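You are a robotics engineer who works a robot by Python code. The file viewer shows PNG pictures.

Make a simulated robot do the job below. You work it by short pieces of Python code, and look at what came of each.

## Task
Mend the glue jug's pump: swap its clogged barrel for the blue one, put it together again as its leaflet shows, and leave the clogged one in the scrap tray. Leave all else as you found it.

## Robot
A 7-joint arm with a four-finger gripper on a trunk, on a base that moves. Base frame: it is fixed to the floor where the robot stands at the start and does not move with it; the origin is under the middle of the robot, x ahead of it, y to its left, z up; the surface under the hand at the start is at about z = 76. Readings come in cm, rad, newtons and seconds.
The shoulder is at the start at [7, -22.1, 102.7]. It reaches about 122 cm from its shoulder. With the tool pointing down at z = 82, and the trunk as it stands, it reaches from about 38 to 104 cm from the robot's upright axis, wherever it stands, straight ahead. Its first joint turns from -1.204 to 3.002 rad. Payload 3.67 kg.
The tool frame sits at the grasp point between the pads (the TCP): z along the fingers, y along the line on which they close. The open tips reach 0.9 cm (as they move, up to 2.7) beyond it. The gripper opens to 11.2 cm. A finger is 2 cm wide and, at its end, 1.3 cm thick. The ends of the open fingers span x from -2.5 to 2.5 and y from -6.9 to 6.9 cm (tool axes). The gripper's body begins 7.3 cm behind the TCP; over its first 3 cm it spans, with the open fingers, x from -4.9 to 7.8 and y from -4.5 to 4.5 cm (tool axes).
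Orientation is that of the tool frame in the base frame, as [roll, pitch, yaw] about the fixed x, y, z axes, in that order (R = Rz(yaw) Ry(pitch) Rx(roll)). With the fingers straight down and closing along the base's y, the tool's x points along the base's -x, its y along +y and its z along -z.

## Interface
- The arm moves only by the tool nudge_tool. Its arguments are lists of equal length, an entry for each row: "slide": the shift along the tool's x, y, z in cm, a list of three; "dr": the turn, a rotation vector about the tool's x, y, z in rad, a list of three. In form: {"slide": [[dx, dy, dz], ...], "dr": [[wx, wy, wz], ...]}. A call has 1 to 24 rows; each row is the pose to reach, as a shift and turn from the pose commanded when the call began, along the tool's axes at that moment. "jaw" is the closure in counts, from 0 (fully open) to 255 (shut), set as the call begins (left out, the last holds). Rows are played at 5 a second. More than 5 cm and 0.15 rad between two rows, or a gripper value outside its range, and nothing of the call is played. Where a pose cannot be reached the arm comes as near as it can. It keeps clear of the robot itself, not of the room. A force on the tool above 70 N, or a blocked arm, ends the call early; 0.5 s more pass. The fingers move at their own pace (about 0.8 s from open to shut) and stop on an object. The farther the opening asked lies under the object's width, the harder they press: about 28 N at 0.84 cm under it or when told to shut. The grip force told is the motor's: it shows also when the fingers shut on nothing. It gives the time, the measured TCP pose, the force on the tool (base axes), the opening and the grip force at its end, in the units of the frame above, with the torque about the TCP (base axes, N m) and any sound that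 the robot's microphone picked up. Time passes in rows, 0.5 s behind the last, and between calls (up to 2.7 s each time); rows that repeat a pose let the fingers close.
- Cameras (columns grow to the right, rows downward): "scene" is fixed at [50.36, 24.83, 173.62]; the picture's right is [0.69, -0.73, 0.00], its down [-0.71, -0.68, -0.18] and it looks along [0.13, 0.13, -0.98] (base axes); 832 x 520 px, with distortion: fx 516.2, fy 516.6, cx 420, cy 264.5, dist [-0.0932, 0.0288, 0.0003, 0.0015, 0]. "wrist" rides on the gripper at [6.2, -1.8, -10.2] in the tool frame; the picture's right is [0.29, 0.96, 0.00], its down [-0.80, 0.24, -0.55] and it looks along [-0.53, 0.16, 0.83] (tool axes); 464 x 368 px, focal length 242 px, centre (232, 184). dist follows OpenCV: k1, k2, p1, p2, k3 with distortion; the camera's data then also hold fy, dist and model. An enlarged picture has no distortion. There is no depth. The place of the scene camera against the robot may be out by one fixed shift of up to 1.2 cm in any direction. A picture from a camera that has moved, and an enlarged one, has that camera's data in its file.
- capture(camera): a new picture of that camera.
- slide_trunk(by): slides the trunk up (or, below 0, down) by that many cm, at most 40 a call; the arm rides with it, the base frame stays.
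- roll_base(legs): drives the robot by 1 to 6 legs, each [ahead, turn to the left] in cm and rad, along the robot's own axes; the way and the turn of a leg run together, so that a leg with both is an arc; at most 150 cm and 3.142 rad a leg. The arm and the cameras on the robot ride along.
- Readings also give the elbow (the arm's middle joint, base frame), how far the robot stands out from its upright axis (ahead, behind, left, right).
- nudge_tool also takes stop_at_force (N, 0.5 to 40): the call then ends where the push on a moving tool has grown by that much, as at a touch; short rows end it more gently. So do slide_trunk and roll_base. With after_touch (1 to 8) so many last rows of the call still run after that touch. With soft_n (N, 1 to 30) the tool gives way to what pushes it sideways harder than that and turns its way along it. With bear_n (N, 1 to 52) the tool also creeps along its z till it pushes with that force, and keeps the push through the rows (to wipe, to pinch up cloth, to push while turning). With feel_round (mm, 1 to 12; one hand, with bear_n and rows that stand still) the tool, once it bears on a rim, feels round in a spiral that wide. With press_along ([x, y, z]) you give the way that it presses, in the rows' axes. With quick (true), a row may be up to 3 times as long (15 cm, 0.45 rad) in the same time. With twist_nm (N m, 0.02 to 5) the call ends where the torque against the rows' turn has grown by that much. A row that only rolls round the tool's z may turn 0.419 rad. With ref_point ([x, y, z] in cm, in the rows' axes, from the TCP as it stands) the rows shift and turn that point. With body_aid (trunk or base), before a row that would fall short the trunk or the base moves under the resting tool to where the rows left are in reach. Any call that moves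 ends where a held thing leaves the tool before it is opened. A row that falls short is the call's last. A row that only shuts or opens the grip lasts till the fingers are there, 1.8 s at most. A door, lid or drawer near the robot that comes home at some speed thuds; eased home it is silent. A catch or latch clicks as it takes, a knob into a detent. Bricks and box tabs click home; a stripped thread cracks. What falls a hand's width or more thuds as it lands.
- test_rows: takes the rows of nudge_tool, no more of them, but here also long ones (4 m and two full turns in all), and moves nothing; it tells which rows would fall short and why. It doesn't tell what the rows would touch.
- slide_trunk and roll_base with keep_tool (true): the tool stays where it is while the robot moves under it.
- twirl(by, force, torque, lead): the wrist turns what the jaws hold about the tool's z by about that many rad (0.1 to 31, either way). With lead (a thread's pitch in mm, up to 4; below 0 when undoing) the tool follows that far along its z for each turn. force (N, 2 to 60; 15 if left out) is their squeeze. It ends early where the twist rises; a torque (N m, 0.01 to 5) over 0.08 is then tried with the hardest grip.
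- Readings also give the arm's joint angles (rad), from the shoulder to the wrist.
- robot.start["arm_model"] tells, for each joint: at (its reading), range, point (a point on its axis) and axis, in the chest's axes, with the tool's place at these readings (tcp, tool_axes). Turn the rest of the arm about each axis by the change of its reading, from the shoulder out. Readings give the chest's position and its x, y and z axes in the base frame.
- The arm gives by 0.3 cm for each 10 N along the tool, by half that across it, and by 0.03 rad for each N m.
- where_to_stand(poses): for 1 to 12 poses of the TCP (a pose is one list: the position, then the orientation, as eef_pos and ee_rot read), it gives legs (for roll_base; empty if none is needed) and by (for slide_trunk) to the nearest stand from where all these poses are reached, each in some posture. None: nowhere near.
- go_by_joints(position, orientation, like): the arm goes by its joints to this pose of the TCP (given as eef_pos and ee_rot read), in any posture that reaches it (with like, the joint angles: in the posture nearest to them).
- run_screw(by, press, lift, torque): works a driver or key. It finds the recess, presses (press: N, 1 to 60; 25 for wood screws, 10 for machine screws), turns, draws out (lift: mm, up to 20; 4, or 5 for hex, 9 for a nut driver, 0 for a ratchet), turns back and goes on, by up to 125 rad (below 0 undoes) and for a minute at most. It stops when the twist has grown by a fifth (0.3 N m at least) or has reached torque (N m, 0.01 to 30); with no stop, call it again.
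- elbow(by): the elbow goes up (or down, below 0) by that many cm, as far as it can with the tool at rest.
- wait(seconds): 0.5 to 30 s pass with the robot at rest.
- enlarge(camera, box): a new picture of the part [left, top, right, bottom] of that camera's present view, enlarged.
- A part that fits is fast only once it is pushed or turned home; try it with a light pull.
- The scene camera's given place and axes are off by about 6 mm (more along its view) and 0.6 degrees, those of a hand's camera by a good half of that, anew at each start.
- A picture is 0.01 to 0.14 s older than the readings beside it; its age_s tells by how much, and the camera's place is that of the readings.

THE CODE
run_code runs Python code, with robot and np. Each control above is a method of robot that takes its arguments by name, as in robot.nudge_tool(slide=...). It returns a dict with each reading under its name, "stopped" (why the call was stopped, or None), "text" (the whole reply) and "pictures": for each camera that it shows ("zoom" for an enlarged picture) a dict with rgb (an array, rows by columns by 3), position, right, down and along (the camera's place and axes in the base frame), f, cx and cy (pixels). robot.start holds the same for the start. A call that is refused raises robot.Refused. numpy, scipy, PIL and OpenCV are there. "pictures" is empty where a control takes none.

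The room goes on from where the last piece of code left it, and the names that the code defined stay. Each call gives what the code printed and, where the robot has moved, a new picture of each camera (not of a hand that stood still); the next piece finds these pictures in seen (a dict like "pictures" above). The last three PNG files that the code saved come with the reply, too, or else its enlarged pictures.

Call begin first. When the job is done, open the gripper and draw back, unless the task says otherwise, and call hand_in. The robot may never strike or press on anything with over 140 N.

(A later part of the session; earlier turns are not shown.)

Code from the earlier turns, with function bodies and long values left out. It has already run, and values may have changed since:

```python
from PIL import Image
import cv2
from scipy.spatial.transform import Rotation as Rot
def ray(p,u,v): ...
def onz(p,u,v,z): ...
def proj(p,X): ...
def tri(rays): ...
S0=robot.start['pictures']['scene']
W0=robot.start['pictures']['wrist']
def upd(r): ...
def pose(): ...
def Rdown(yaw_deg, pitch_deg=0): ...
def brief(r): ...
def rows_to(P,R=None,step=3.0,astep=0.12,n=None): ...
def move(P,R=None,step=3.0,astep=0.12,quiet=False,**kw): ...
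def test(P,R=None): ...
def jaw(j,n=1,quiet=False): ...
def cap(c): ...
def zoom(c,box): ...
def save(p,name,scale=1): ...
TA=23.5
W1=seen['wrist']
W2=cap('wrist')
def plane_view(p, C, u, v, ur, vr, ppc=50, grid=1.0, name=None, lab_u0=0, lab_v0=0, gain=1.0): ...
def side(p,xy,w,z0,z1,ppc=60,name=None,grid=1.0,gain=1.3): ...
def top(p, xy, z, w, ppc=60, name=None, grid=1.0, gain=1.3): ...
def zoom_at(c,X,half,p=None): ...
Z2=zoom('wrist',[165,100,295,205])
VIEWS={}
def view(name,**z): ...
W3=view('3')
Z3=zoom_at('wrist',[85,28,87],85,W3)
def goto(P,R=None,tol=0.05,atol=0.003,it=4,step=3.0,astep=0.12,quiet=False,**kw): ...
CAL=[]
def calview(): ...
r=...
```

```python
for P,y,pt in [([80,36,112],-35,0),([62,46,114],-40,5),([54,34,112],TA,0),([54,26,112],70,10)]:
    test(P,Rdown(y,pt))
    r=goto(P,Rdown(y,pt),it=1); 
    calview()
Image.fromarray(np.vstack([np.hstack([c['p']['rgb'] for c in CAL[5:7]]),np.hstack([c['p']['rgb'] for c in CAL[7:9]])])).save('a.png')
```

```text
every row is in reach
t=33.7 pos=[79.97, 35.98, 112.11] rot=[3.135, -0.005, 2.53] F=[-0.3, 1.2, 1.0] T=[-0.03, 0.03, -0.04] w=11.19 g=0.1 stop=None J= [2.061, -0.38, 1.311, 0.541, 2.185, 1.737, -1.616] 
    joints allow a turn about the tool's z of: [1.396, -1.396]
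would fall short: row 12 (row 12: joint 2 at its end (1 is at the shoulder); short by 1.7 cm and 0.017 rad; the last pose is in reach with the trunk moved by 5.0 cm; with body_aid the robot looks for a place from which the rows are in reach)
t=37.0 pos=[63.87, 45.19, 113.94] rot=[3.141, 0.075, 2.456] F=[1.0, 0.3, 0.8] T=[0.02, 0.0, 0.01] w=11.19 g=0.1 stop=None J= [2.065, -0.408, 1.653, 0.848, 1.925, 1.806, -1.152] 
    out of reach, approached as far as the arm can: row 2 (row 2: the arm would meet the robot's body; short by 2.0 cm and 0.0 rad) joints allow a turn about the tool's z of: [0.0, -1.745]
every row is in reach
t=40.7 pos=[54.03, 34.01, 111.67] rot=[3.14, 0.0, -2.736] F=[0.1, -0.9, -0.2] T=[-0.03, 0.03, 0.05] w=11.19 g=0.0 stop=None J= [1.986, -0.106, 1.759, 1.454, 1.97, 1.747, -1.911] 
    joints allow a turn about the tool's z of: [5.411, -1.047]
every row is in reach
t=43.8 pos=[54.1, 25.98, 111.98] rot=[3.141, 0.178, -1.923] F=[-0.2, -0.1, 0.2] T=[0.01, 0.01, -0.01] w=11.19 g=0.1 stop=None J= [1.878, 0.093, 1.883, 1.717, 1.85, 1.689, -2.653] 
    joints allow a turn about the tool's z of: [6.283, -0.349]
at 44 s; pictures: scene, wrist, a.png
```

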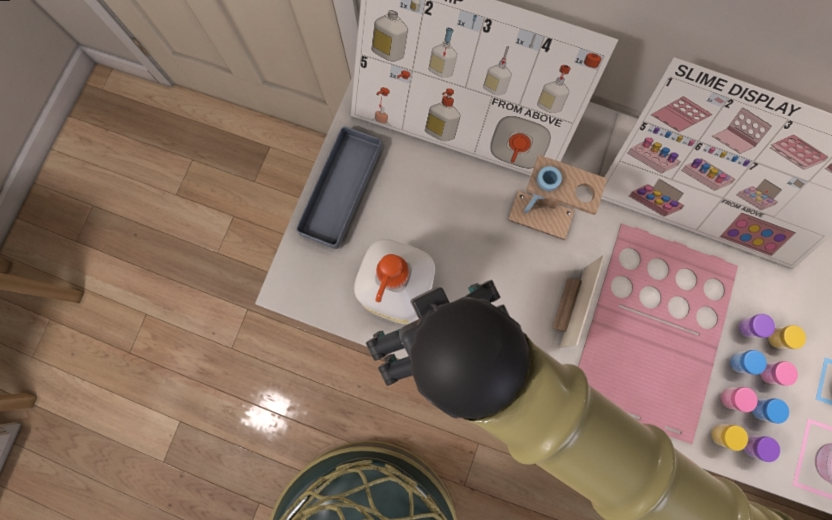

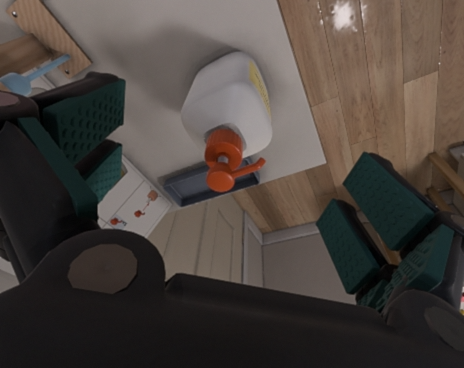

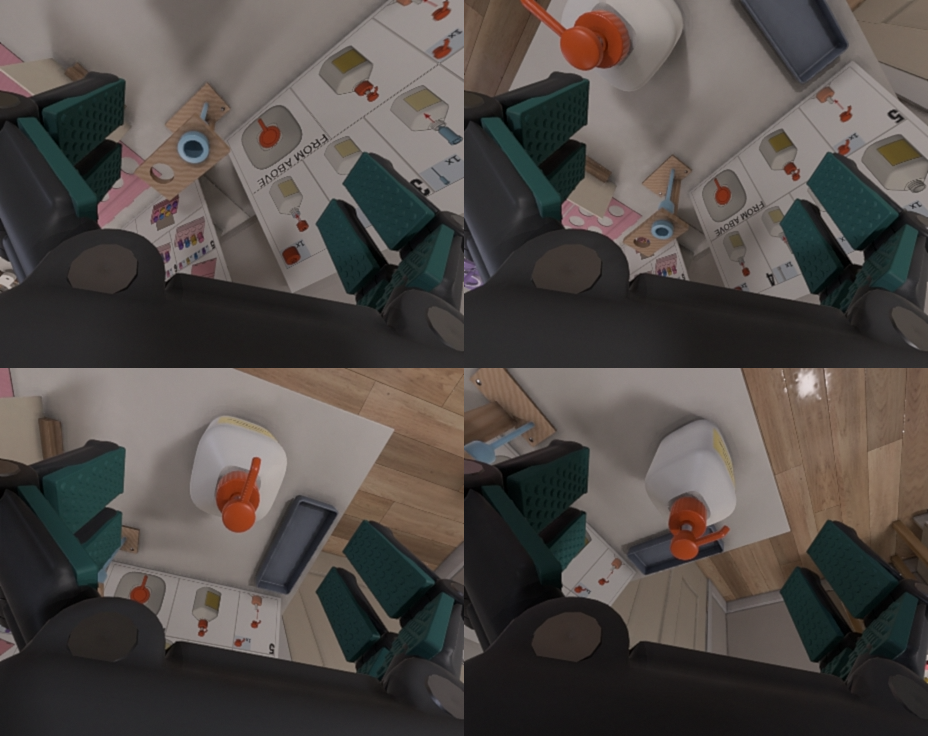

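```python
from scipy.optimize import least_squares
sift=cv2.SIFT_create(contrastThreshold=0.02)
def camR(p): 
    M=np.stack([p['right'],p['down'],p['along']],1); U,_,Vt=np.linalg.svd(M); return U@Vt
def feats(c):
    p=c['p']; Rc=camR(p); K=[];D=[]
    for t in c['tiles']:
        g=cv2.cvtColor(np.array(t['rgb'],np.uint8),cv2.COLOR_RGB2GRAY)
        g=cv2.GaussianBlur(np.clip(g*1.5,0,255).astype(np.uint8),(0,0),0.8)
        k,d=sift.detectAndCompute(g,None)
        if d is None: continue
        uv=np.array([q.pt for q in k])
        dirs=np.stack([(uv[:,0]-t['cx'])/t['f'],(uv[:,1]-t['cy'])/t['f'],np.ones(len(uv))],1)@camR(t).T@Rc
        K.append(dirs[:,:2]/dirs[:,2:]);D.append(d)
    return np.vstack(K),np.vstack(D)
for c in CAL: c['k'],c['d']=feats(c)
print([len(c['k']) for c in CAL])
print({k:v for k,v in CAL[0]['tiles'][0].items() if k!='rgb'},{k:v for k,v in CAL[0]['p'].items() if k!='rgb'})
bf=cv2.BFMatcher()
M=[]
for i in range(len(CAL)):
    for j in range(i+1,len(CAL)):
        a,b=CAL[i],CAL[j]; n=0
        for m,m2 in bf.knnMatch(a['d'],b['d'],k=2):
            if m.distance>0.75*m2.distance: continue
            ka,kb=a['k'][m.queryIdx],b['k'][m.trainIdx]
            if np.linalg.norm(ka-kb)<0.02: continue
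            da=camR(a['p'])@np.r_[ka,1];db=camR(b['p'])@np.r_[kb,1];da/=np.linalg.norm(da);db/=np.linalg.norm(db)
            X,e=tri([(a['p']['position'],da),(b['p']['position'],db)])
            if e[0]<0.6 and (X-a['p']['position'])@da>10 and (X-b['p']['position'])@db>10 and -5<X[2]<125 and np.linalg.norm(X-a['p']['position'])<150:
                M.append((i,j,ka,kb,X));n+=1
        print((i,j,n),end=' ')
print(len(M))
```

```text
[2666, 2864, 2796, 2041, 1261, 2087, 1533, 974, 1107]
{'position': array([ 53.82,  13.24, 102.24]), 'right': array([-0.542,  0.809, -0.228]), 'down': array([-0.044,  0.243,  0.969]), 'along': array([ 0.839,  0.536, -0.096]), 'f': 906.9, 'cx': 419.1, 'cy': 688.5, 'age_s': 0.019} {'position': array([ 53.82,  13.24, 102.24]), 'right': array([-0.542,  0.809, -0.228]), 'down': array([-0.044,  0.243,  0.969]), 'along': array([ 0.839,  0.536, -0.096]), 'f': 242.4, 'cx': 232.0, 'cy': 184.0, 'age_s': 0.019}
(0, 1, 558) (0, 2, 233) (0, 3, 186) (0, 4, 155) (0, 5, 120) (0, 6, 145) (0, 7, 69) (0, 8, 16) (1, 2, 259) (1, 3, 298) (1, 4, 213) (1, 5, 137) (1, 6, 172) (1, 7, 108) (1, 8, 52) (2, 3, 277) (2, 4, 210) (2, 5, 299) (2, 6, 290) (2, 7, 79) (2, 8, 24) (3, 4, 194) (3, 5, 119) (3, 6, 151) (3, 7, 64) (3, 8, 56) (4, 5, 162) (4, 6, 193) (4, 7, 80) (4, 8, 33) (5, 6, 196) (5, 7, 58) (5, 8, 5) (6, 7, 71) (6, 8, 19) (7, 8, 69) 5370
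at 44 s; pictures: none, as the robot has not moved
```

```python
I=np.array([m[0] for m in M]);Jx=np.array([m[1] for m in M]);KA=np.array([m[2] for m in M])+0.5/907;KB=np.array([m[3] for m in M])+0.5/907
RC=np.array([camR(c['p']) for c in CAL]);PC=np.array([c['p']['position'] for c in CAL])
def resid(x,per=False,useF=True):
    dR=Rot.from_rotvec(x[:3]).as_matrix(); fs=1+x[6]*useF
    R=RC@dR; P=PC+RC@x[3:6]
    reg=[]
    if per:
        y=x[7:].reshape(-1,6); R=Rot.from_rotvec(y[:,:3]).as_matrix()@R; P=P+y[:,3:]
        reg=np.r_[(y[:,:3]/0.001).ravel(),(y[:,3:]/0.03).ravel()]*3
    da=np.einsum('nij,nj->ni',R[I],np.c_[KA/fs,np.ones(len(KA))]);db=np.einsum('nij,nj->ni',R[Jx],np.c_[KB/fs,np.ones(len(KB))])
    da/=np.linalg.norm(da,axis=1)[:,None];db/=np.linalg.norm(db,axis=1)[:,None]
    b=P[Jx]-P[I];b/=np.linalg.norm(b,axis=1)[:,None]
    na=np.cross(b,da);nb=np.cross(b,db)
    e=np.einsum('ni,ni->n',na,db)/np.sqrt((na**2).sum(1)+(nb**2).sum(1))
    return np.r_[e*907,reg]
print(np.median(abs(resid(np.zeros(7)))))
for useF in (False,True):
    s=least_squares(lambda x:resid(x,False,useF),np.zeros(7),loss='cauchy',f_scale=1.0,x_scale=[.01]*3+[.3]*3+[.01])
    print(s.x*[57.3,57.3,57.3,1,1,1,100],np.median(abs(s.fun)))
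def resid2(x,useF):
    r=resid(x,True,useF); n=len(I); e=r[:n]
    return np.r_[np.sign(e)*np.sqrt(np.log1p((e/0.7)**2)),r[n:]]
for useF in (False,True):
    s2=least_squares(lambda x:resid2(x,useF),np.r_[s.x,np.zeros(6*len(CAL))],x_scale='jac')
    print(s2.x[:7]*[57.3,57.3,57.3,1,1,1,100],np.median(abs(resid(s2.x,True,useF)[:len(I)])))
    print(s2.x[7:].reshape(-1,6)*[1000,1000,1000,1,1,1])
    if not useF: XC=s2.x[:7].copy()
```

```text
2.242440241631445
[ 0.043 -0.248 -0.215 -0.19   0.362  0.502  0.   ] 1.0055228521343356
[ 0.05  -0.25  -0.214 -0.188  0.363  0.586 -0.161] 1.0158852836539074
[     -0.274      -0.307      -0.1        -0.15        0.051       0.595 8889702.018] 0.1945826284427709
[[-1.787  0.998 -0.585  0.043 -0.017 -0.041]
 [ 0.263  0.102  1.08  -0.039  0.017  0.019]
 [ 1.23   1.185  0.024  0.009  0.023 -0.021]
 [ 1.613 -0.879  0.179 -0.006  0.008  0.024]
 [ 1.047  0.648  0.406 -0.013  0.01   0.005]
 [-0.407 -0.553  0.157  0.024 -0.006 -0.018]
 [-1.547 -0.268 -1.47  -0.028 -0.034  0.038]
 [-0.117  0.109 -0.012 -0.002 -0.001  0.001]
 [-0.584 -0.439 -0.463  0.013 -0.001 -0.007]]
[-0.258 -0.302 -0.098 -0.152  0.056  0.676 -0.169] 0.19554976196765278
[[-1.827  1.075 -0.645  0.041 -0.018 -0.041]
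 [ 0.305  0.107  1.017 -0.036  0.018  0.016]
 [ 1.191  1.141  0.032  0.011  0.022 -0.023]
 [ 1.653 -0.833  0.116 -0.006  0.008  0.025]
 [ 1.048  0.6    0.352 -0.013  0.011  0.005]
 [-0.421 -0.591  0.193  0.022 -0.005 -0.014]
 [-1.54  -0.255 -1.451 -0.028 -0.034  0.038]
 [-0.118  0.133  0.04  -0.002 -0.     0.   ]
 [-0.608 -0.411 -0.345  0.012 -0.001 -0.006]]
at 44 s; pictures: none, as the robot has not moved
```

```python
XC[6]=0
def fix(p):
    q=dict(p); R=camR(p); R2=R@Rot.from_rotvec(XC[:3]).as_matrix()
    q['position']=np.array(p['position'])+R@XC[3:6]; q['right'],q['down'],q['along']=R2[:,0],R2[:,1],R2[:,2]
    q['cx']=p['cx']-0.5;q['cy']=p['cy']-0.5
    return q
print(onz(S0,80,295,0),onz(S0,35,400,0),proj(S0,[0,0,30]))
r=goto([50,22,115],Rdown(TA),it=0)
r=upd(robot.roll_base(legs=[[0,0.6],[10,0]])); print(r['text'])
```

```text
[-16.45  126.771   0.   ] [-51.5   110.828   0.   ] [[356.898 566.478]]
t=46.1 pos=[50.05, 21.89, 115.12] rot=[-3.136, 0.0, -2.729] F=[0.1, -0.1, 0.2] T=[-0.02, 0.0, 0.0] w=11.19 g=0.0 stop=None J= [2.077, 0.129, 1.756, 1.724, 2.11, 1.723, -1.871] 
    joints allow a turn about the tool's z of: [5.411, -1.222]
time_s: 49.3
eef_pos: [36.37, 52.67, 115.2]
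ee_rot: [-3.138, -0.003, -2.112]
contact_force: [1.3, -0.1, -0.1]
wrist_torque: [0.0, -0.02, 0.0]
width: 11.19
grasp_force: 0.1
joint angles: [2.077, 0.127, 1.756, 1.723, 2.11, 1.723, -1.874]
elbow: [65.19, 15.41, 128.65]
trunk travel left (down, up): [-47.5, 36.5]
robot x, y, heading: [8.3, 5.81, 0.618]
stands out: [60.7, 28.0, 30.0, 32.1]
chest position: [8.17, 5.75, 102.62]
chest axes: [[0.8158, 0.5783, 0.0001], [-0.5783, 0.8158, 0.0001], [0.0, -0.0002, 1.0]]
at 49 s; pictures: scene, wrist
```

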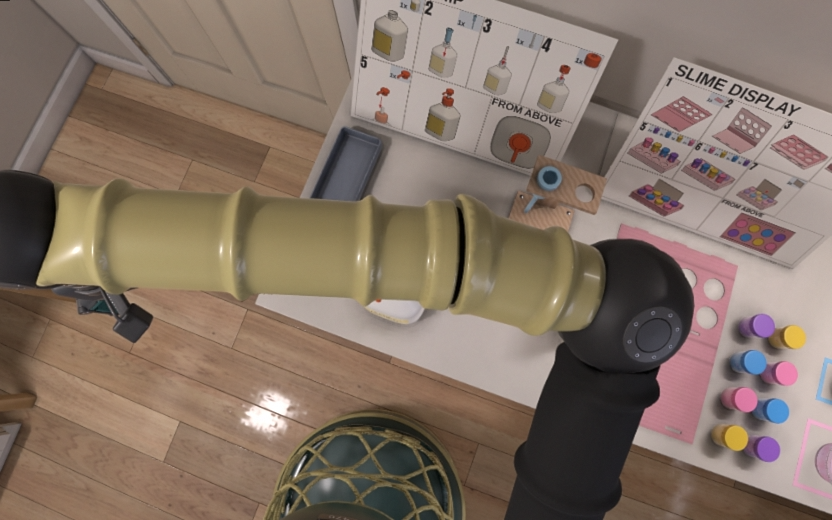

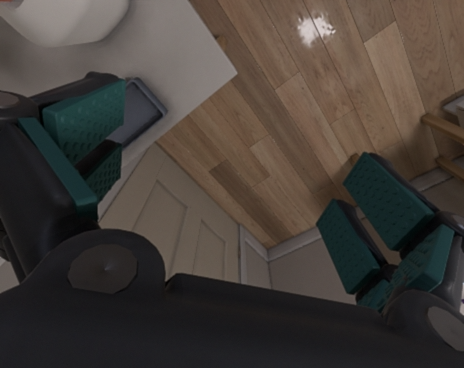

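```python
r=goto([52,34,114],Rdown(TA),it=1)
for P in ([57.5,37.3,96],[57.5,37.3,120],[84.5,29.5,96],[84.5,29.5,120],[87,23.5,120],[87,23.5,96],[64,58,82],[62,22,78]):
    print(P,end=' '); test(P,Rdown(TA))
FP={}
for j in (130,170,220,255):
    r=jaw(j,2); FP[j]=cap('wrist')
Image.fromarray(np.vstack([np.hstack([FP[j]['rgb'] for j in (130,170)]),np.hstack([FP[j]['rgb'] for j in (220,255)])])).save('a.png')
ZF=zoom('wrist',[150,70,330,230]); save(np.clip(np.array(ZF['rgb'])*1.8,0,255),'b.png',2)
```

```text
t=52.1 pos=[52.09, 34.19, 114.12] rot=[-3.142, -0.002, -2.733] F=[0.9, -0.6, 0.1] T=[-0.01, 0.01, 0.02] w=11.19 g=0.0 stop=None J= [2.122, 0.606, 1.672, 2.009, 2.168, 1.735, -1.456] 
    joints allow a turn about the tool's z of: [5.061, -1.571]
[57.5, 37.3, 96] every row is in reach
[57.5, 37.3, 120] every row is in reach
[84.5, 29.5, 96] every row is in reach
[84.5, 29.5, 120] every row is in reach
[87, 23.5, 120] every row is in reach
[87, 23.5, 96] every row is in reach
[64, 58, 82] every row is in reach
[62, 22, 78] every row is in reach
t=53.0 pos=[52.11, 34.2, 114.09] rot=[-3.142, -0.002, -2.733] F=[-0.1, 0.9, 0.0] T=[0.02, -0.05, -0.02] w=5.46 g=0.1 stop=None J= [2.122, 0.606, 1.672, 2.009, 2.168, 1.735, -1.456] 
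    mean force: [0.29, 0.03, -0.03] joints allow a turn about the tool's z of: [5.061, -1.571]
t=53.8 pos=[52.02, 34.08, 114.09] rot=[-3.142, -0.002, -2.733] F=[0.9, -0.1, 0.6] T=[-0.03, -0.01, -0.03] w=3.67 g=0.0 stop=None J= [2.122, 0.607, 1.672, 2.012, 2.169, 1.733, -1.454] 
    mean force: [-0.18, 0.07, 0.17] joints allow a turn about the tool's z of: [5.061, -1.571]
t=54.6 pos=[52.04, 34.09, 114.12] rot=[-3.142, -0.004, -2.733] F=[-0.5, 0.6, 0.0] T=[0.02, -0.01, 0.0] w=1.51 g=0.2 stop=None J= [2.122, 0.607, 1.672, 2.011, 2.169, 1.735, -1.456] 
    mean force: [0.19, -0.08, -0.18] joints allow a turn about the tool's z of: [5.061, -1.571]
t=55.4 pos=[52.03, 34.24, 114.1] rot=[-3.142, -0.004, -2.733] F=[-0.8, -0.6, 0.0] T=[0.02, 0.01, 0.03] w=0.0 g=23.1 stop=None J= [2.122, 0.607, 1.672, 2.011, 2.169, 1.733, -1.454] 
    mean force: [0.15, 0.04, 0.16] joints allow a turn about the tool's z of: [5.061, -1.571]
at 55 s; pictures: scene, wrist, a.png, b.png
```

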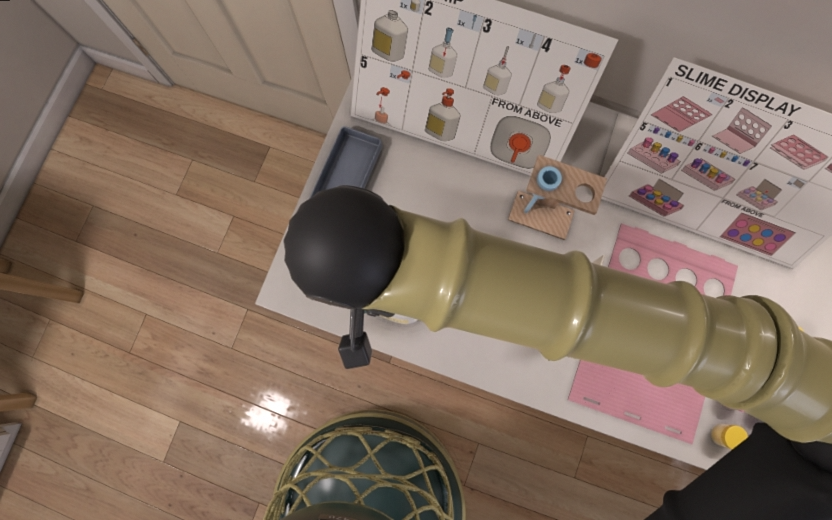

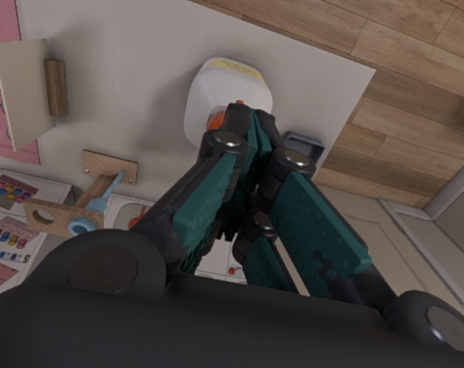

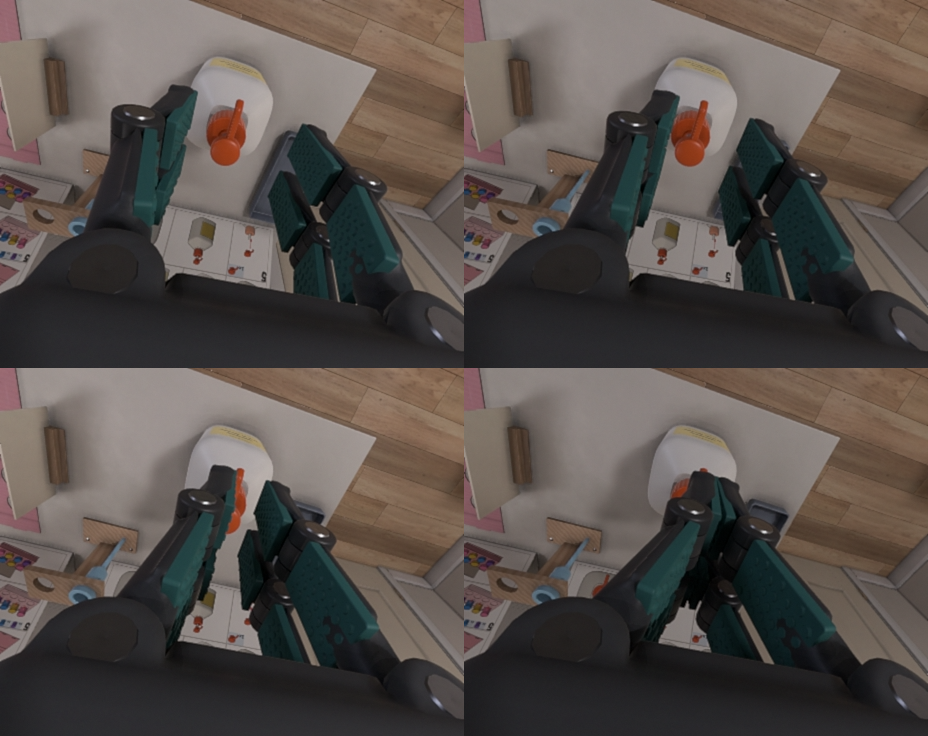

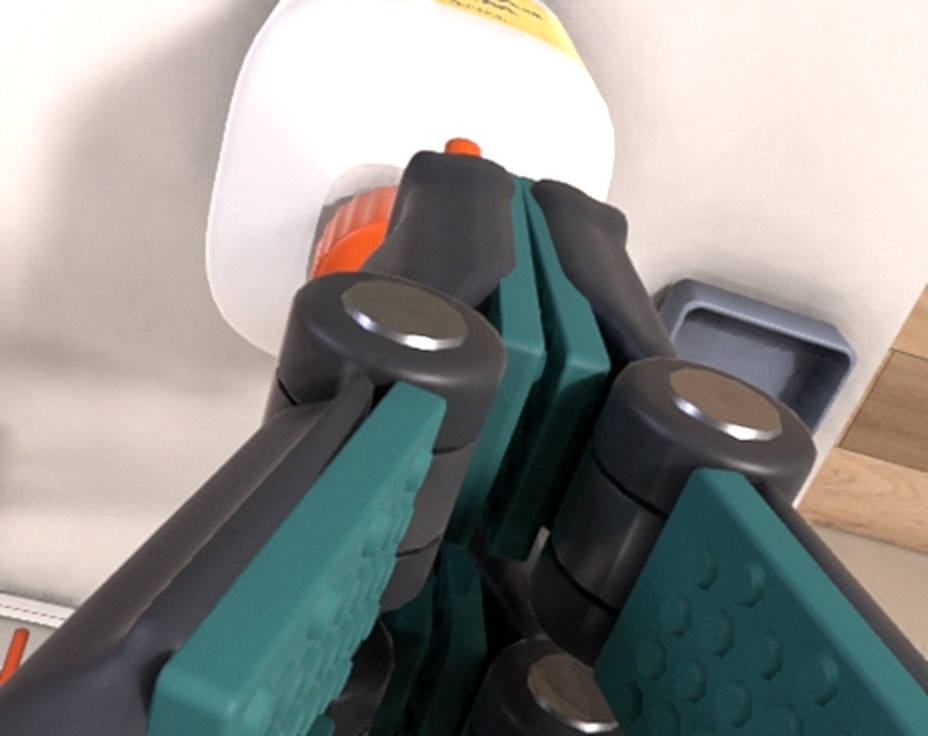

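```python
CMD={'p':None,'R':None}
r=jaw(170,1)
t=test([56,30,120],Rdown(70,90))
if 'every row' in t['text']:
    r=move([56,30,120],Rdown(70,90))
    r=upd(robot.wait(seconds=0.5))
    p,R=pose()
    FS={}
    for j in (130,175,225,255,0):
        r=jaw(j,2,quiet=True); z=zoom_at('scene',p-R.apply([0,0,3]),65); FS[j]=(z,r['width'],pose())
    ims=[]
    for j in (130,175,225,255):
        z,w,(p,R)=FS[j]; z=dict(z); z['cx']-=.5; z['cy']-=.5
        ims.append(plane_view(z,p+R.apply([-2.5,0,0]),R.apply([0,-1,0]),R.apply([0,0,1]),(-5,5),(-5,4),50,1,gain=1.8)); print(j,w)
    Image.fromarray(np.vstack([np.hstack(ims[:2]),np.hstack(ims[2:])])).save('a.png')
```

```text
t=56.2 pos=[52.18, 34.21, 114.23] rot=[3.14, -0.004, -2.733] F=[0.0, -0.5, 0.4] T=[0.04, 0.0, 0.03] w=3.69 g=0.0 stop=None J= [2.122, 0.607, 1.672, 2.009, 2.169, 1.735, -1.456] 
    mean force: [-0.02, -0.19, -0.12] joints allow a turn about the tool's z of: [5.061, -1.571]
would fall short: row 9, 10, 11, 12 (row 9: joint 4 at its end (1 is at the shoulder); short by 0.3 cm and 0.07 rad; the last pose is in reach with the trunk moved by -10.0 cm; with body_aid the robot looks for a place from which the rows are in reach)
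at 56 s; pictures: scene, wrist
```

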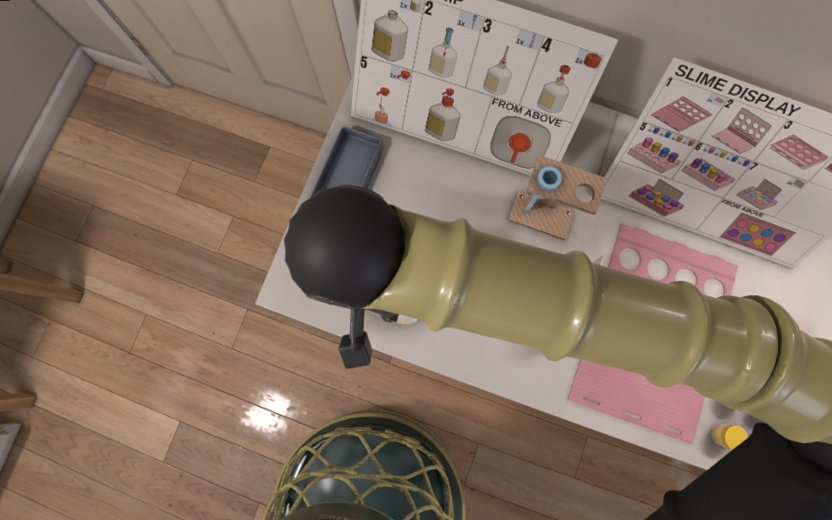

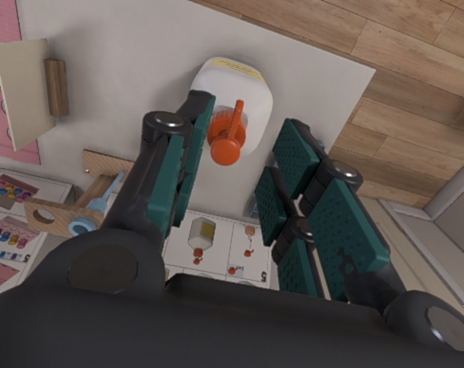

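```python
t=test([58,46,121],Rdown(75,90))
def fingerviews(js,axis='y'):
    ims=[]
    for j in js:
        r=jaw(j,2,quiet=True); p,R=pose(); z=zoom_at('scene',p-R.apply([0,0,1]),55); FS[(axis,j)]=(z,r['width'],pose())
        z=dict(z); z['cx']-=.5; z['cy']-=.5
        if axis=='y': ims.append(plane_view(z,p+R.apply([-2.5,0,0]),R.apply([0,1,0]),R.apply([0,0,1]),(-5,5),(-5,4),50,1,gain=1.8))
        else: ims.append(plane_view(z,p,R.apply([1,0,0]),R.apply([0,0,1]),(-5,5),(-5,4),50,1,gain=1.8))
        print(j,r['width'])
    return ims
FS={}
if 'every row' in t['text']:
    r=move([58,46,121],Rdown(75,90))
    r=upd(robot.wait(seconds=0.5))
    ims=fingerviews((130,175,225,255))
    Image.fromarray(np.vstack([np.hstack(ims[:2]),np.hstack(ims[2:])])).save('a.png')
```

```text
every row is in reach
t=60.3 pos=[57.92, 46.02, 120.75] rot=[-2.124, 1.564, -0.82] F=[-0.3, 0.4, -0.2] T=[0.03, -0.02, -0.01] w=3.69 g=0.1 stop=None J= [1.854, 0.819, 1.728, 2.353, 0.494, 0.888, -1.728] 
    joints allow a turn about the tool's z of: [5.411, -2.793]
130 5.49
175 3.48
225 1.28
255 0.0
at 64 s; pictures: scene, wrist, a.png
```

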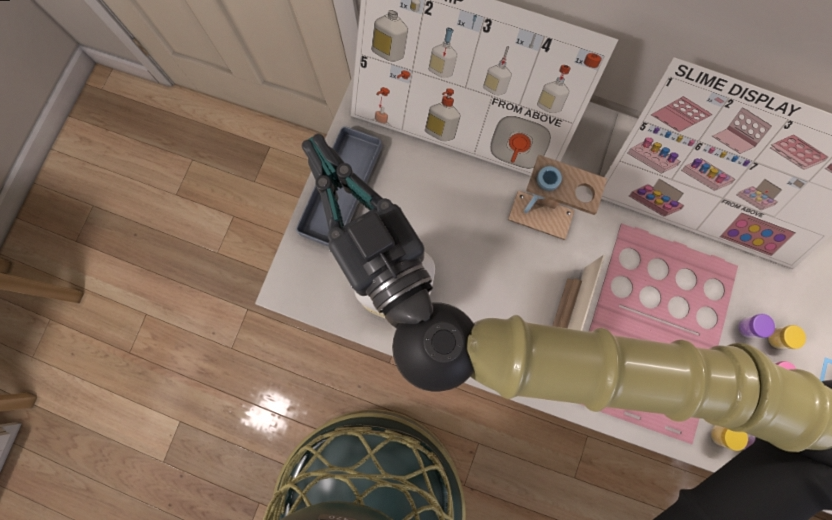

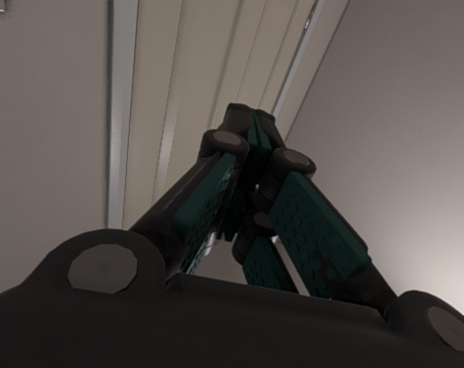

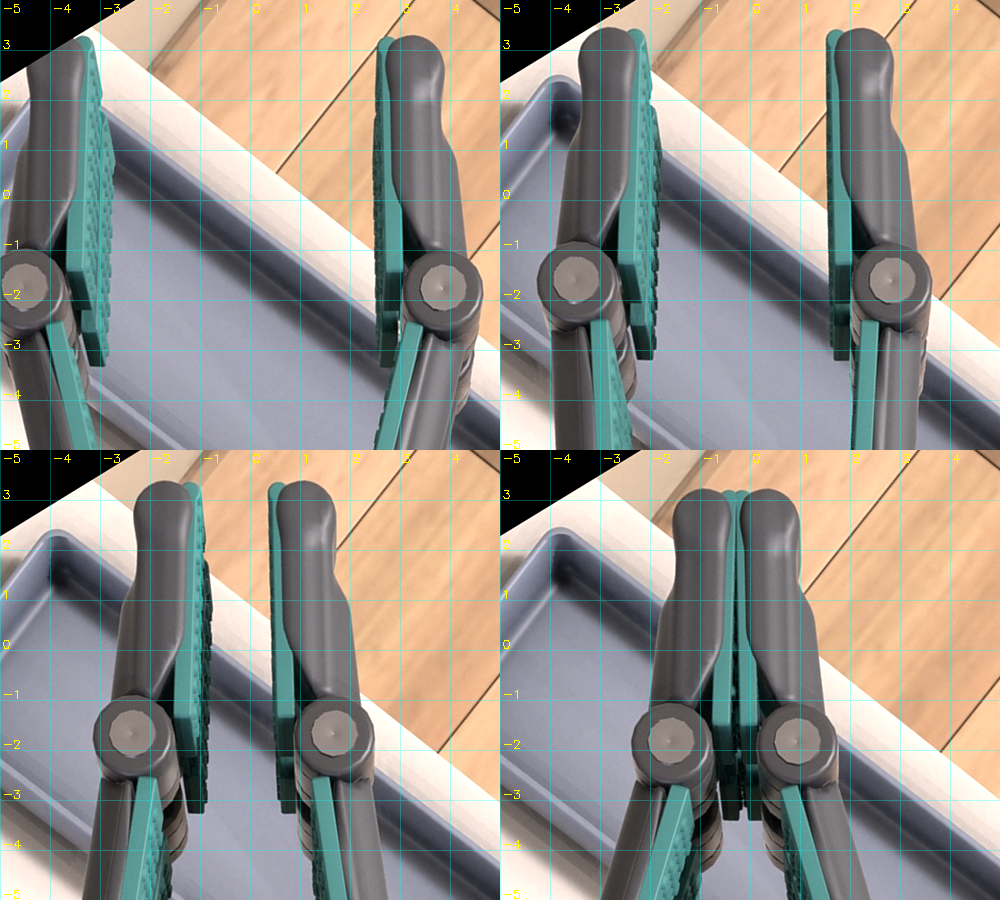

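```python
r=jaw(225,1)
p,R=pose(); Rr=R*Rot.from_rotvec([0,0,np.pi/2])
t=test(p,Rr)
r=move(p,Rr); r=upd(robot.wait(seconds=0.5))
ims=fingerviews((225,255),'x')
Image.fromarray(np.hstack(ims)).save('a.png')
```

```text
t=64.8 pos=[57.92, 45.99, 120.74] rot=[-2.31, 1.568, -1.005] F=[0.0, 0.4, 0.1] T=[-0.01, -0.01, -0.02] w=1.3 g=0.1 stop=None J= [1.854, 0.819, 1.728, 2.353, 0.492, 0.89, -1.724] 
    mean force: [0.03, 0.19, 0.15] joints allow a turn about the tool's z of: [5.411, -2.793]
every row is in reach
t=68.1 pos=[58.04, 45.96, 120.87] rot=[1.577, 0.003, 2.878] F=[0.4, 0.6, -0.1] T=[0.0, 0.01, -0.04] w=1.3 g=0.0 stop=None J= [1.433, 0.693, 2.187, 2.351, 0.585, 1.066, -0.52] 
    joints allow a turn about the tool's z of: [3.84, -4.363]
225 1.3
255 0.02
at 70 s; pictures: scene, wrist, a.png
```

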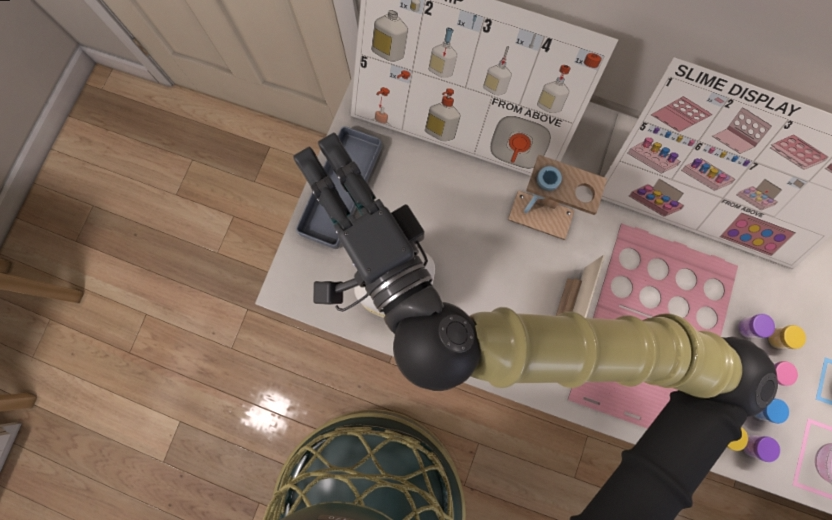

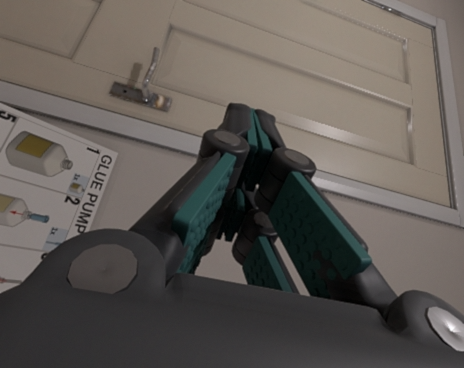

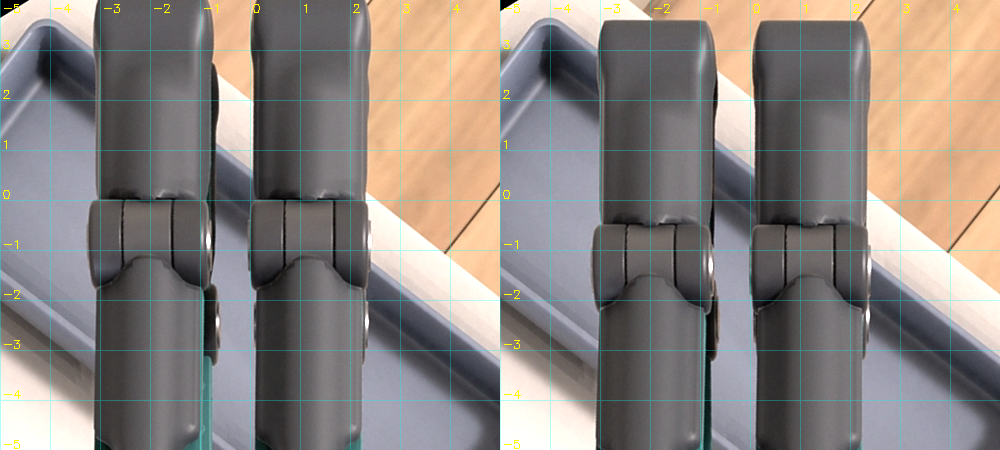

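```python
r=jaw(0,1)
r=move([58,46,121],Rdown(75,90))
r=move([56,38,118],Rdown(40,20))
r=goto([55,36,108],Rdown(TA),it=1)
def shot(X,half):
    upd(robot.wait(seconds=0.5)); p=cap('wrist'); return fix(zoom_at('wrist',X,half,p))
A1=shot([57.5,37.3,98],55)
r=goto([56,34,108],Rdown(100,10),it=1)
A2=shot([57.5,37.3,98],55)
ia=top(A1,[57.5,37.3],100.5,4,60); ib=top(A2,[57.5,37.3],100.5,4,60)
Image.fromarray(np.hstack([ia,ib])).save('a.png')
ia=side(A1,[57.5,37.3],4,92,103,60); ib=side(A2,[57.5,37.3],4,92,103,60)
Image.fromarray(np.hstack([ia,ib])).save('b.png')
```

```text
t=71.2 pos=[57.98, 46.01, 120.89] rot=[1.575, 0.003, 2.878] F=[0.4, -0.1, 0.3] T=[0.01, -0.02, -0.01] w=11.19 g=0.1 stop=None J= [1.433, 0.695, 2.187, 2.353, 0.583, 1.066, -0.518] 
    mean force: [0.14, 0.02, -0.14] joints allow a turn about the tool's z of: [3.84, -4.363]
t=74.5 pos=[58.12, 45.97, 120.98] rot=[0.039, 1.566, 1.347] F=[-0.2, -0.2, -0.5] T=[-0.01, 0.01, 0.0] w=11.19 g=0.1 stop=None J= [1.848, 0.819, 1.733, 2.349, 0.49, 0.885, -1.724] 
    joints allow a turn about the tool's z of: [5.411, -2.793]
t=77.3 pos=[55.91, 37.82, 118.01] rot=[3.141, 0.345, -2.44] F=[0.3, 0.9, 0.1] T=[-0.04, -0.02, 0.04] w=11.19 g=0.1 stop=None J= [2.204, 0.606, 1.648, 2.012, 1.895, 1.655, -1.789] 
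    joints allow a turn about the tool's z of: [5.236, -1.222]
t=79.6 pos=[54.98, 36.05, 107.91] rot=[-3.14, 0.002, -2.725] F=[-0.1, -0.5, 0.5] T=[-0.02, -0.03, -0.02] w=11.19 g=0.1 stop=None J= [2.098, 0.614, 1.557, 2.023, 2.084, 1.642, -1.515] 
    joints allow a turn about the tool's z of: [5.236, -1.571]
t=83.4 pos=[55.87, 33.97, 108.08] rot=[3.141, 0.175, -1.405] F=[-0.4, 0.1, -0.6] T=[0.0, 0.02, 0.0] w=11.19 g=0.0 stop=None J= [1.92, 0.723, 1.778, 2.107, 1.972, 1.634, -2.806] 
    joints allow a turn about the tool's z of: [6.283, -0.175]
side: dir [0.797 0.604 0.   ] right [ 0.604 -0.797  0.   ] cam [ 50.451  31.958 117.624]
side: dir [-0.153  0.988  0.   ] right [0.988 0.153 0.   ] cam [ 59.076  27.105 116.61 ]
at 84 s; pictures: scene, wrist, a.png, b.png
```

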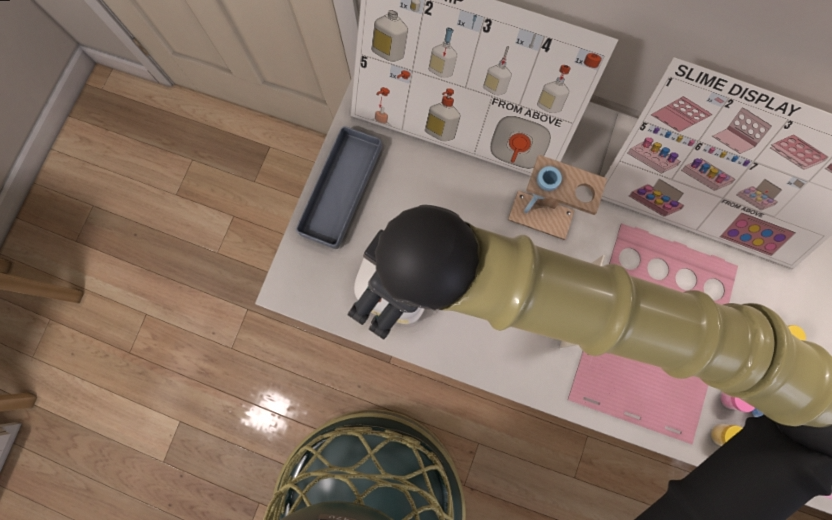

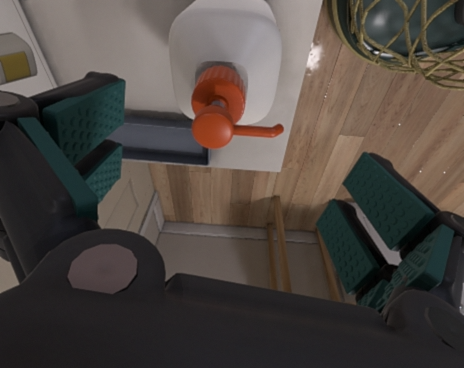

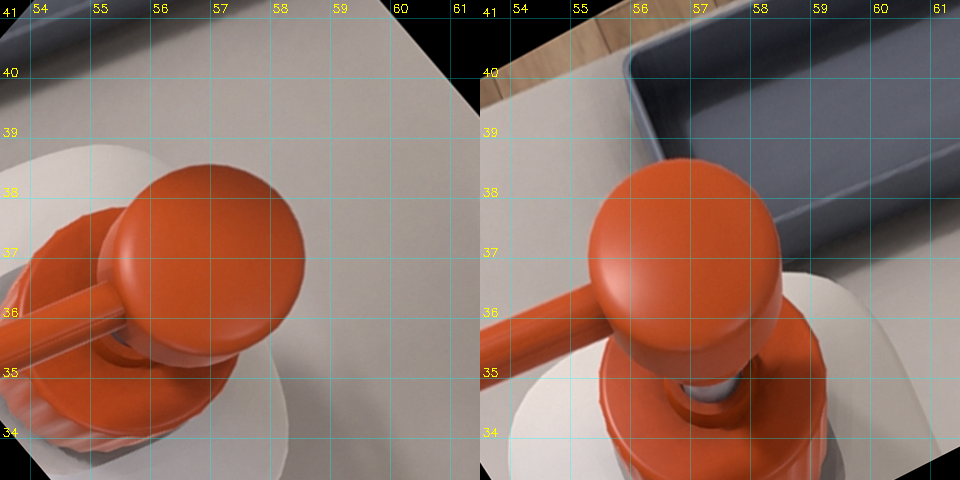

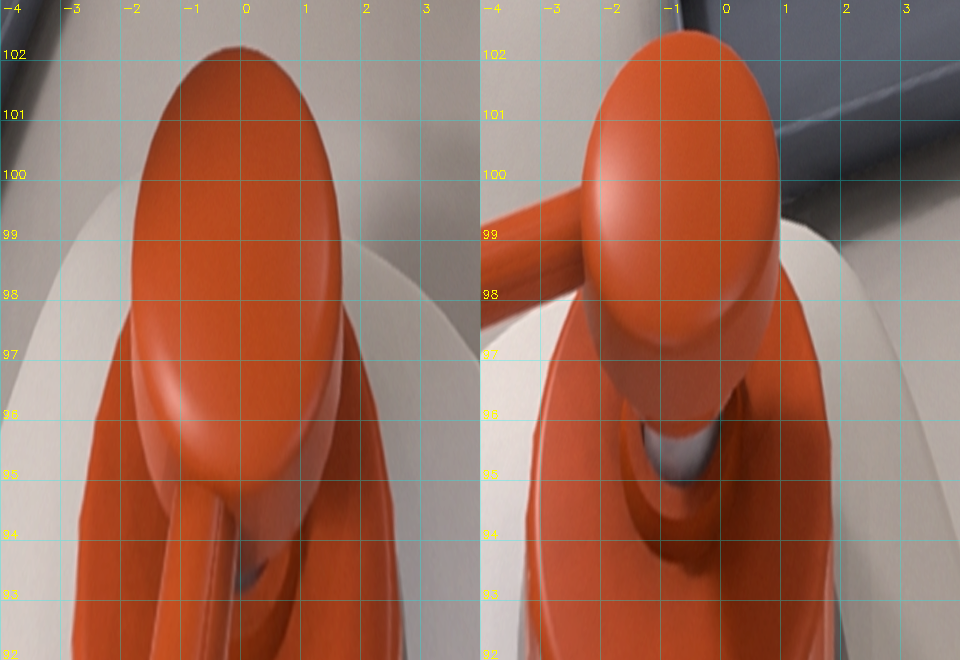

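```python
JUG=np.array([56.93,36.98])
side(fix(Z2),JUG,4,90.5,101.5,70,'c.png',grid=0.5)
r=goto([80,26,108],Rdown(TA,5),it=1)
B1=shot([85.5,27,94],65)
r=goto([84,21,108],Rdown(85,5),it=1)
B2=shot([85.5,27,94],65)
ia=top(B1,[85.5,27],95,7,36); ib=top(B2,[85.5,27],95,7,36)
Image.fromarray(np.hstack([ia,ib])).save('a.png')
```

```text
side: dir [0.861 0.509 0.   ] right [ 0.509 -0.861  0.   ] cam [ 36.188  24.7   101.389]
t=87.4 pos=[80.12, 26.07, 107.9] rot=[3.138, 0.089, -2.729] F=[-0.3, 0.1, -0.4] T=[0.0, 0.02, 0.05] w=11.19 g=0.1 stop=None J= [1.993, 0.899, 1.569, 1.815, 1.829, 1.782, -1.997] 
    joints allow a turn about the tool's z of: [5.061, -1.047]
t=90.9 pos=[83.33, 21.36, 108.22] rot=[-3.14, 0.086, -1.766] F=[-0.2, -0.6, -0.2] T=[-0.02, 0.02, -0.04] w=11.19 g=0.1 stop=None J= [1.616, 0.934, 2.075, 1.782, 1.712, 2.007, -3.011] 
    out of reach, approached as far as the arm can: row 1 (row 1: joint 6, 7 at its end (1 is at the shoulder); short by 0.9 cm and 0.105 rad) joints allow a turn about the tool's z of: [5.934, 0.0]
at 91 s; pictures: scene, wrist, c.png, a.png
```

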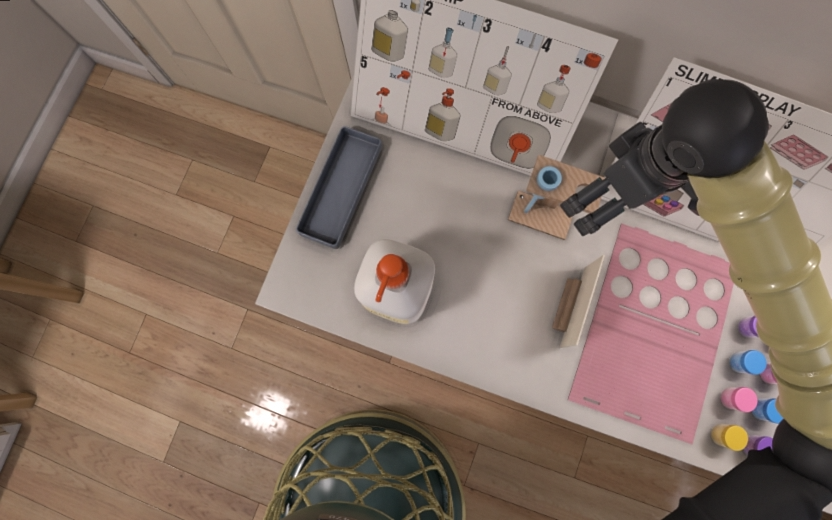

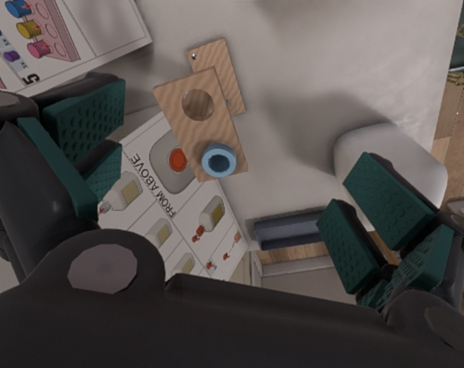

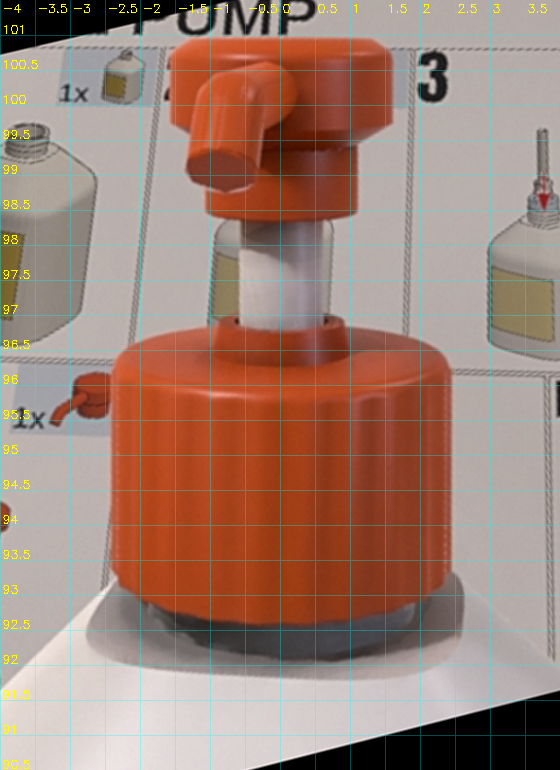

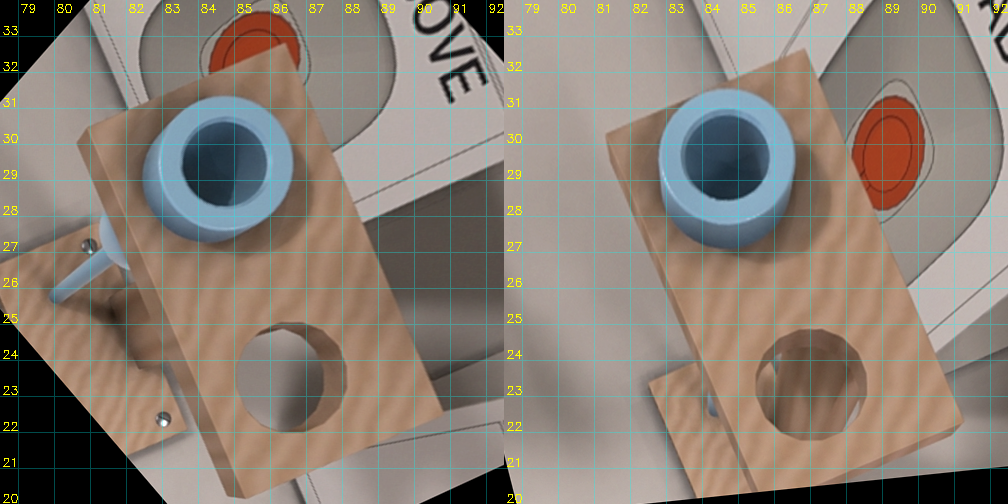

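```python
from scipy.ndimage import map_coordinates, gaussian_filter
def fitcirc(p,c,z,r,dr=0.3,angs=None,it=3,fixr=False,verbose=False):
    c=np.array(c[:2],float); img=gaussian_filter(np.array(p['rgb'],float),(1,1,0))
    th=np.radians(np.arange(0,360,4) if angs is None else np.array(angs))
    for k in range(it):
        rs=np.arange(r-dr,r+dr,0.01)
        X=np.stack([c[0]+np.outer(np.cos(th),rs),c[1]+np.outer(np.sin(th),rs),np.full((len(th),len(rs)),z)],-1)
        uv=proj(p,X.reshape(-1,3))
        v=np.stack([map_coordinates(img[...,i],[uv[:,1],uv[:,0]],order=1,mode='nearest') for i in range(3)],-1).reshape(len(th),len(rs),3)
        g=np.linalg.norm(np.gradient(v,axis=1),axis=2); b=g.argmax(1); P=X[np.arange(len(th)),b,:2]
        f=lambda x:np.linalg.norm(P-x[:2],axis=1)-(r if fixr else x[2])
        s=least_squares(f,np.r_[c,r],loss='cauchy',f_scale=0.02); c=s.x[:2]; r=r if fixr else s.x[2]; dr=max(0.1,dr*0.6)
    inl=(abs(s.fun)<0.04).mean()
    if verbose: print('circle',c,'r',round(r,3),'inl',round(inl,2))
    return c,r,inl
def tricirc(ps,cs,z,r,**kw):
    rays=[];rr=[]
    for p,c in zip(ps,cs):
        c,r1,inl=fitcirc(p,c,z,r,verbose=True,**kw); d=np.r_[c,z]-p['position']; rays.append((p['position'],d/np.linalg.norm(d))); rr.append((r1,p['position'][2]))
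    X,e=tri(rays); print('->',X,np.round(e,3),'r',[round(r1*(h-X[2])/(h-z),3) for r1,h in rr]); return X
BLUE=tricirc([B1,B2],[(84.75,29.48),(84.68,29.67)],95,1.22)
HOLE=tricirc([B1,B2],[(86.55,23.53),(87.0,23.33)],95,1.53)
def pv(p,x,y,z): 
    d=np.array([x,y,z])-p['position']; return p['position'],d/np.linalg.norm(d)
print('corner',tri([pv(B1,78.5+287/36,34-43/36,95),pv(B2,78.5+(804-504)/36,34-48/36,95)]))
print('corner',tri([pv(B1,78.5+444/36,34-411/36,95),pv(B2,78.5+(964-504)/36,34-421/36,95)]))
print('table corner',tri([ray(fix(W0),462,50),ray(fix(W1),356,106),ray(fix(CAL[7]['p']),393,429-368),ray(fix(CAL[8]['p']),790-464,532-368),ray(fix(FP[130]),375,68)]))
side(fix(Z3),BLUE[:2],4,74,97,36,'a.png')
```

```text
circle [84.726 29.451] r 1.177 inl 1.0
circle [84.678 29.625] r 1.182 inl 0.88
-> [84.644 29.401 95.257] [0.048 0.048] r [np.float64(1.163), np.float64(1.168)]
circle [86.592 23.527] r 1.54 inl 0.97
circle [87.021 23.326] r 1.552 inl 0.94
-> [87.117 23.641 94.098] [0.046 0.046] r [np.float64(1.603), np.float64(1.615)]
corner (array([86.906, 33.223, 94.257]), [0.042229793326522734, 0.04222979332649263])
corner (array([91.597, 22.643, 93.984]), [0.019799135554614367, 0.019799135554617608])
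table corner (array([36.595, 54.067, 76.463]), [0.36595768130948886, 0.27950045428693004, 0.14536658948304118, 0.3520782323027867, 0.26808049590857597])
side: dir [0.885 0.466 0.   ] right [ 0.466 -0.885  0.   ] cam [ 54.378  13.461 102.296]
at 91 s; pictures: a.png
```

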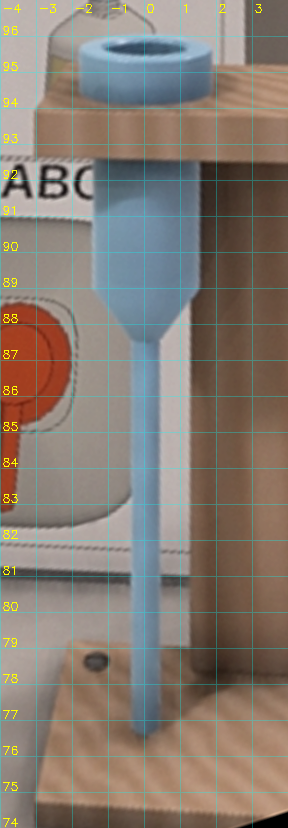

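```python
Sf=zoom('scene',[240,90,660,420])
im=plane_view(S0,[0,0,76.3],[1,0,0],[0,1,0],(35,105),(0,75),12,5,'a.png',gain=1.2)
```

```text
at 91 s; pictures: a.png
```

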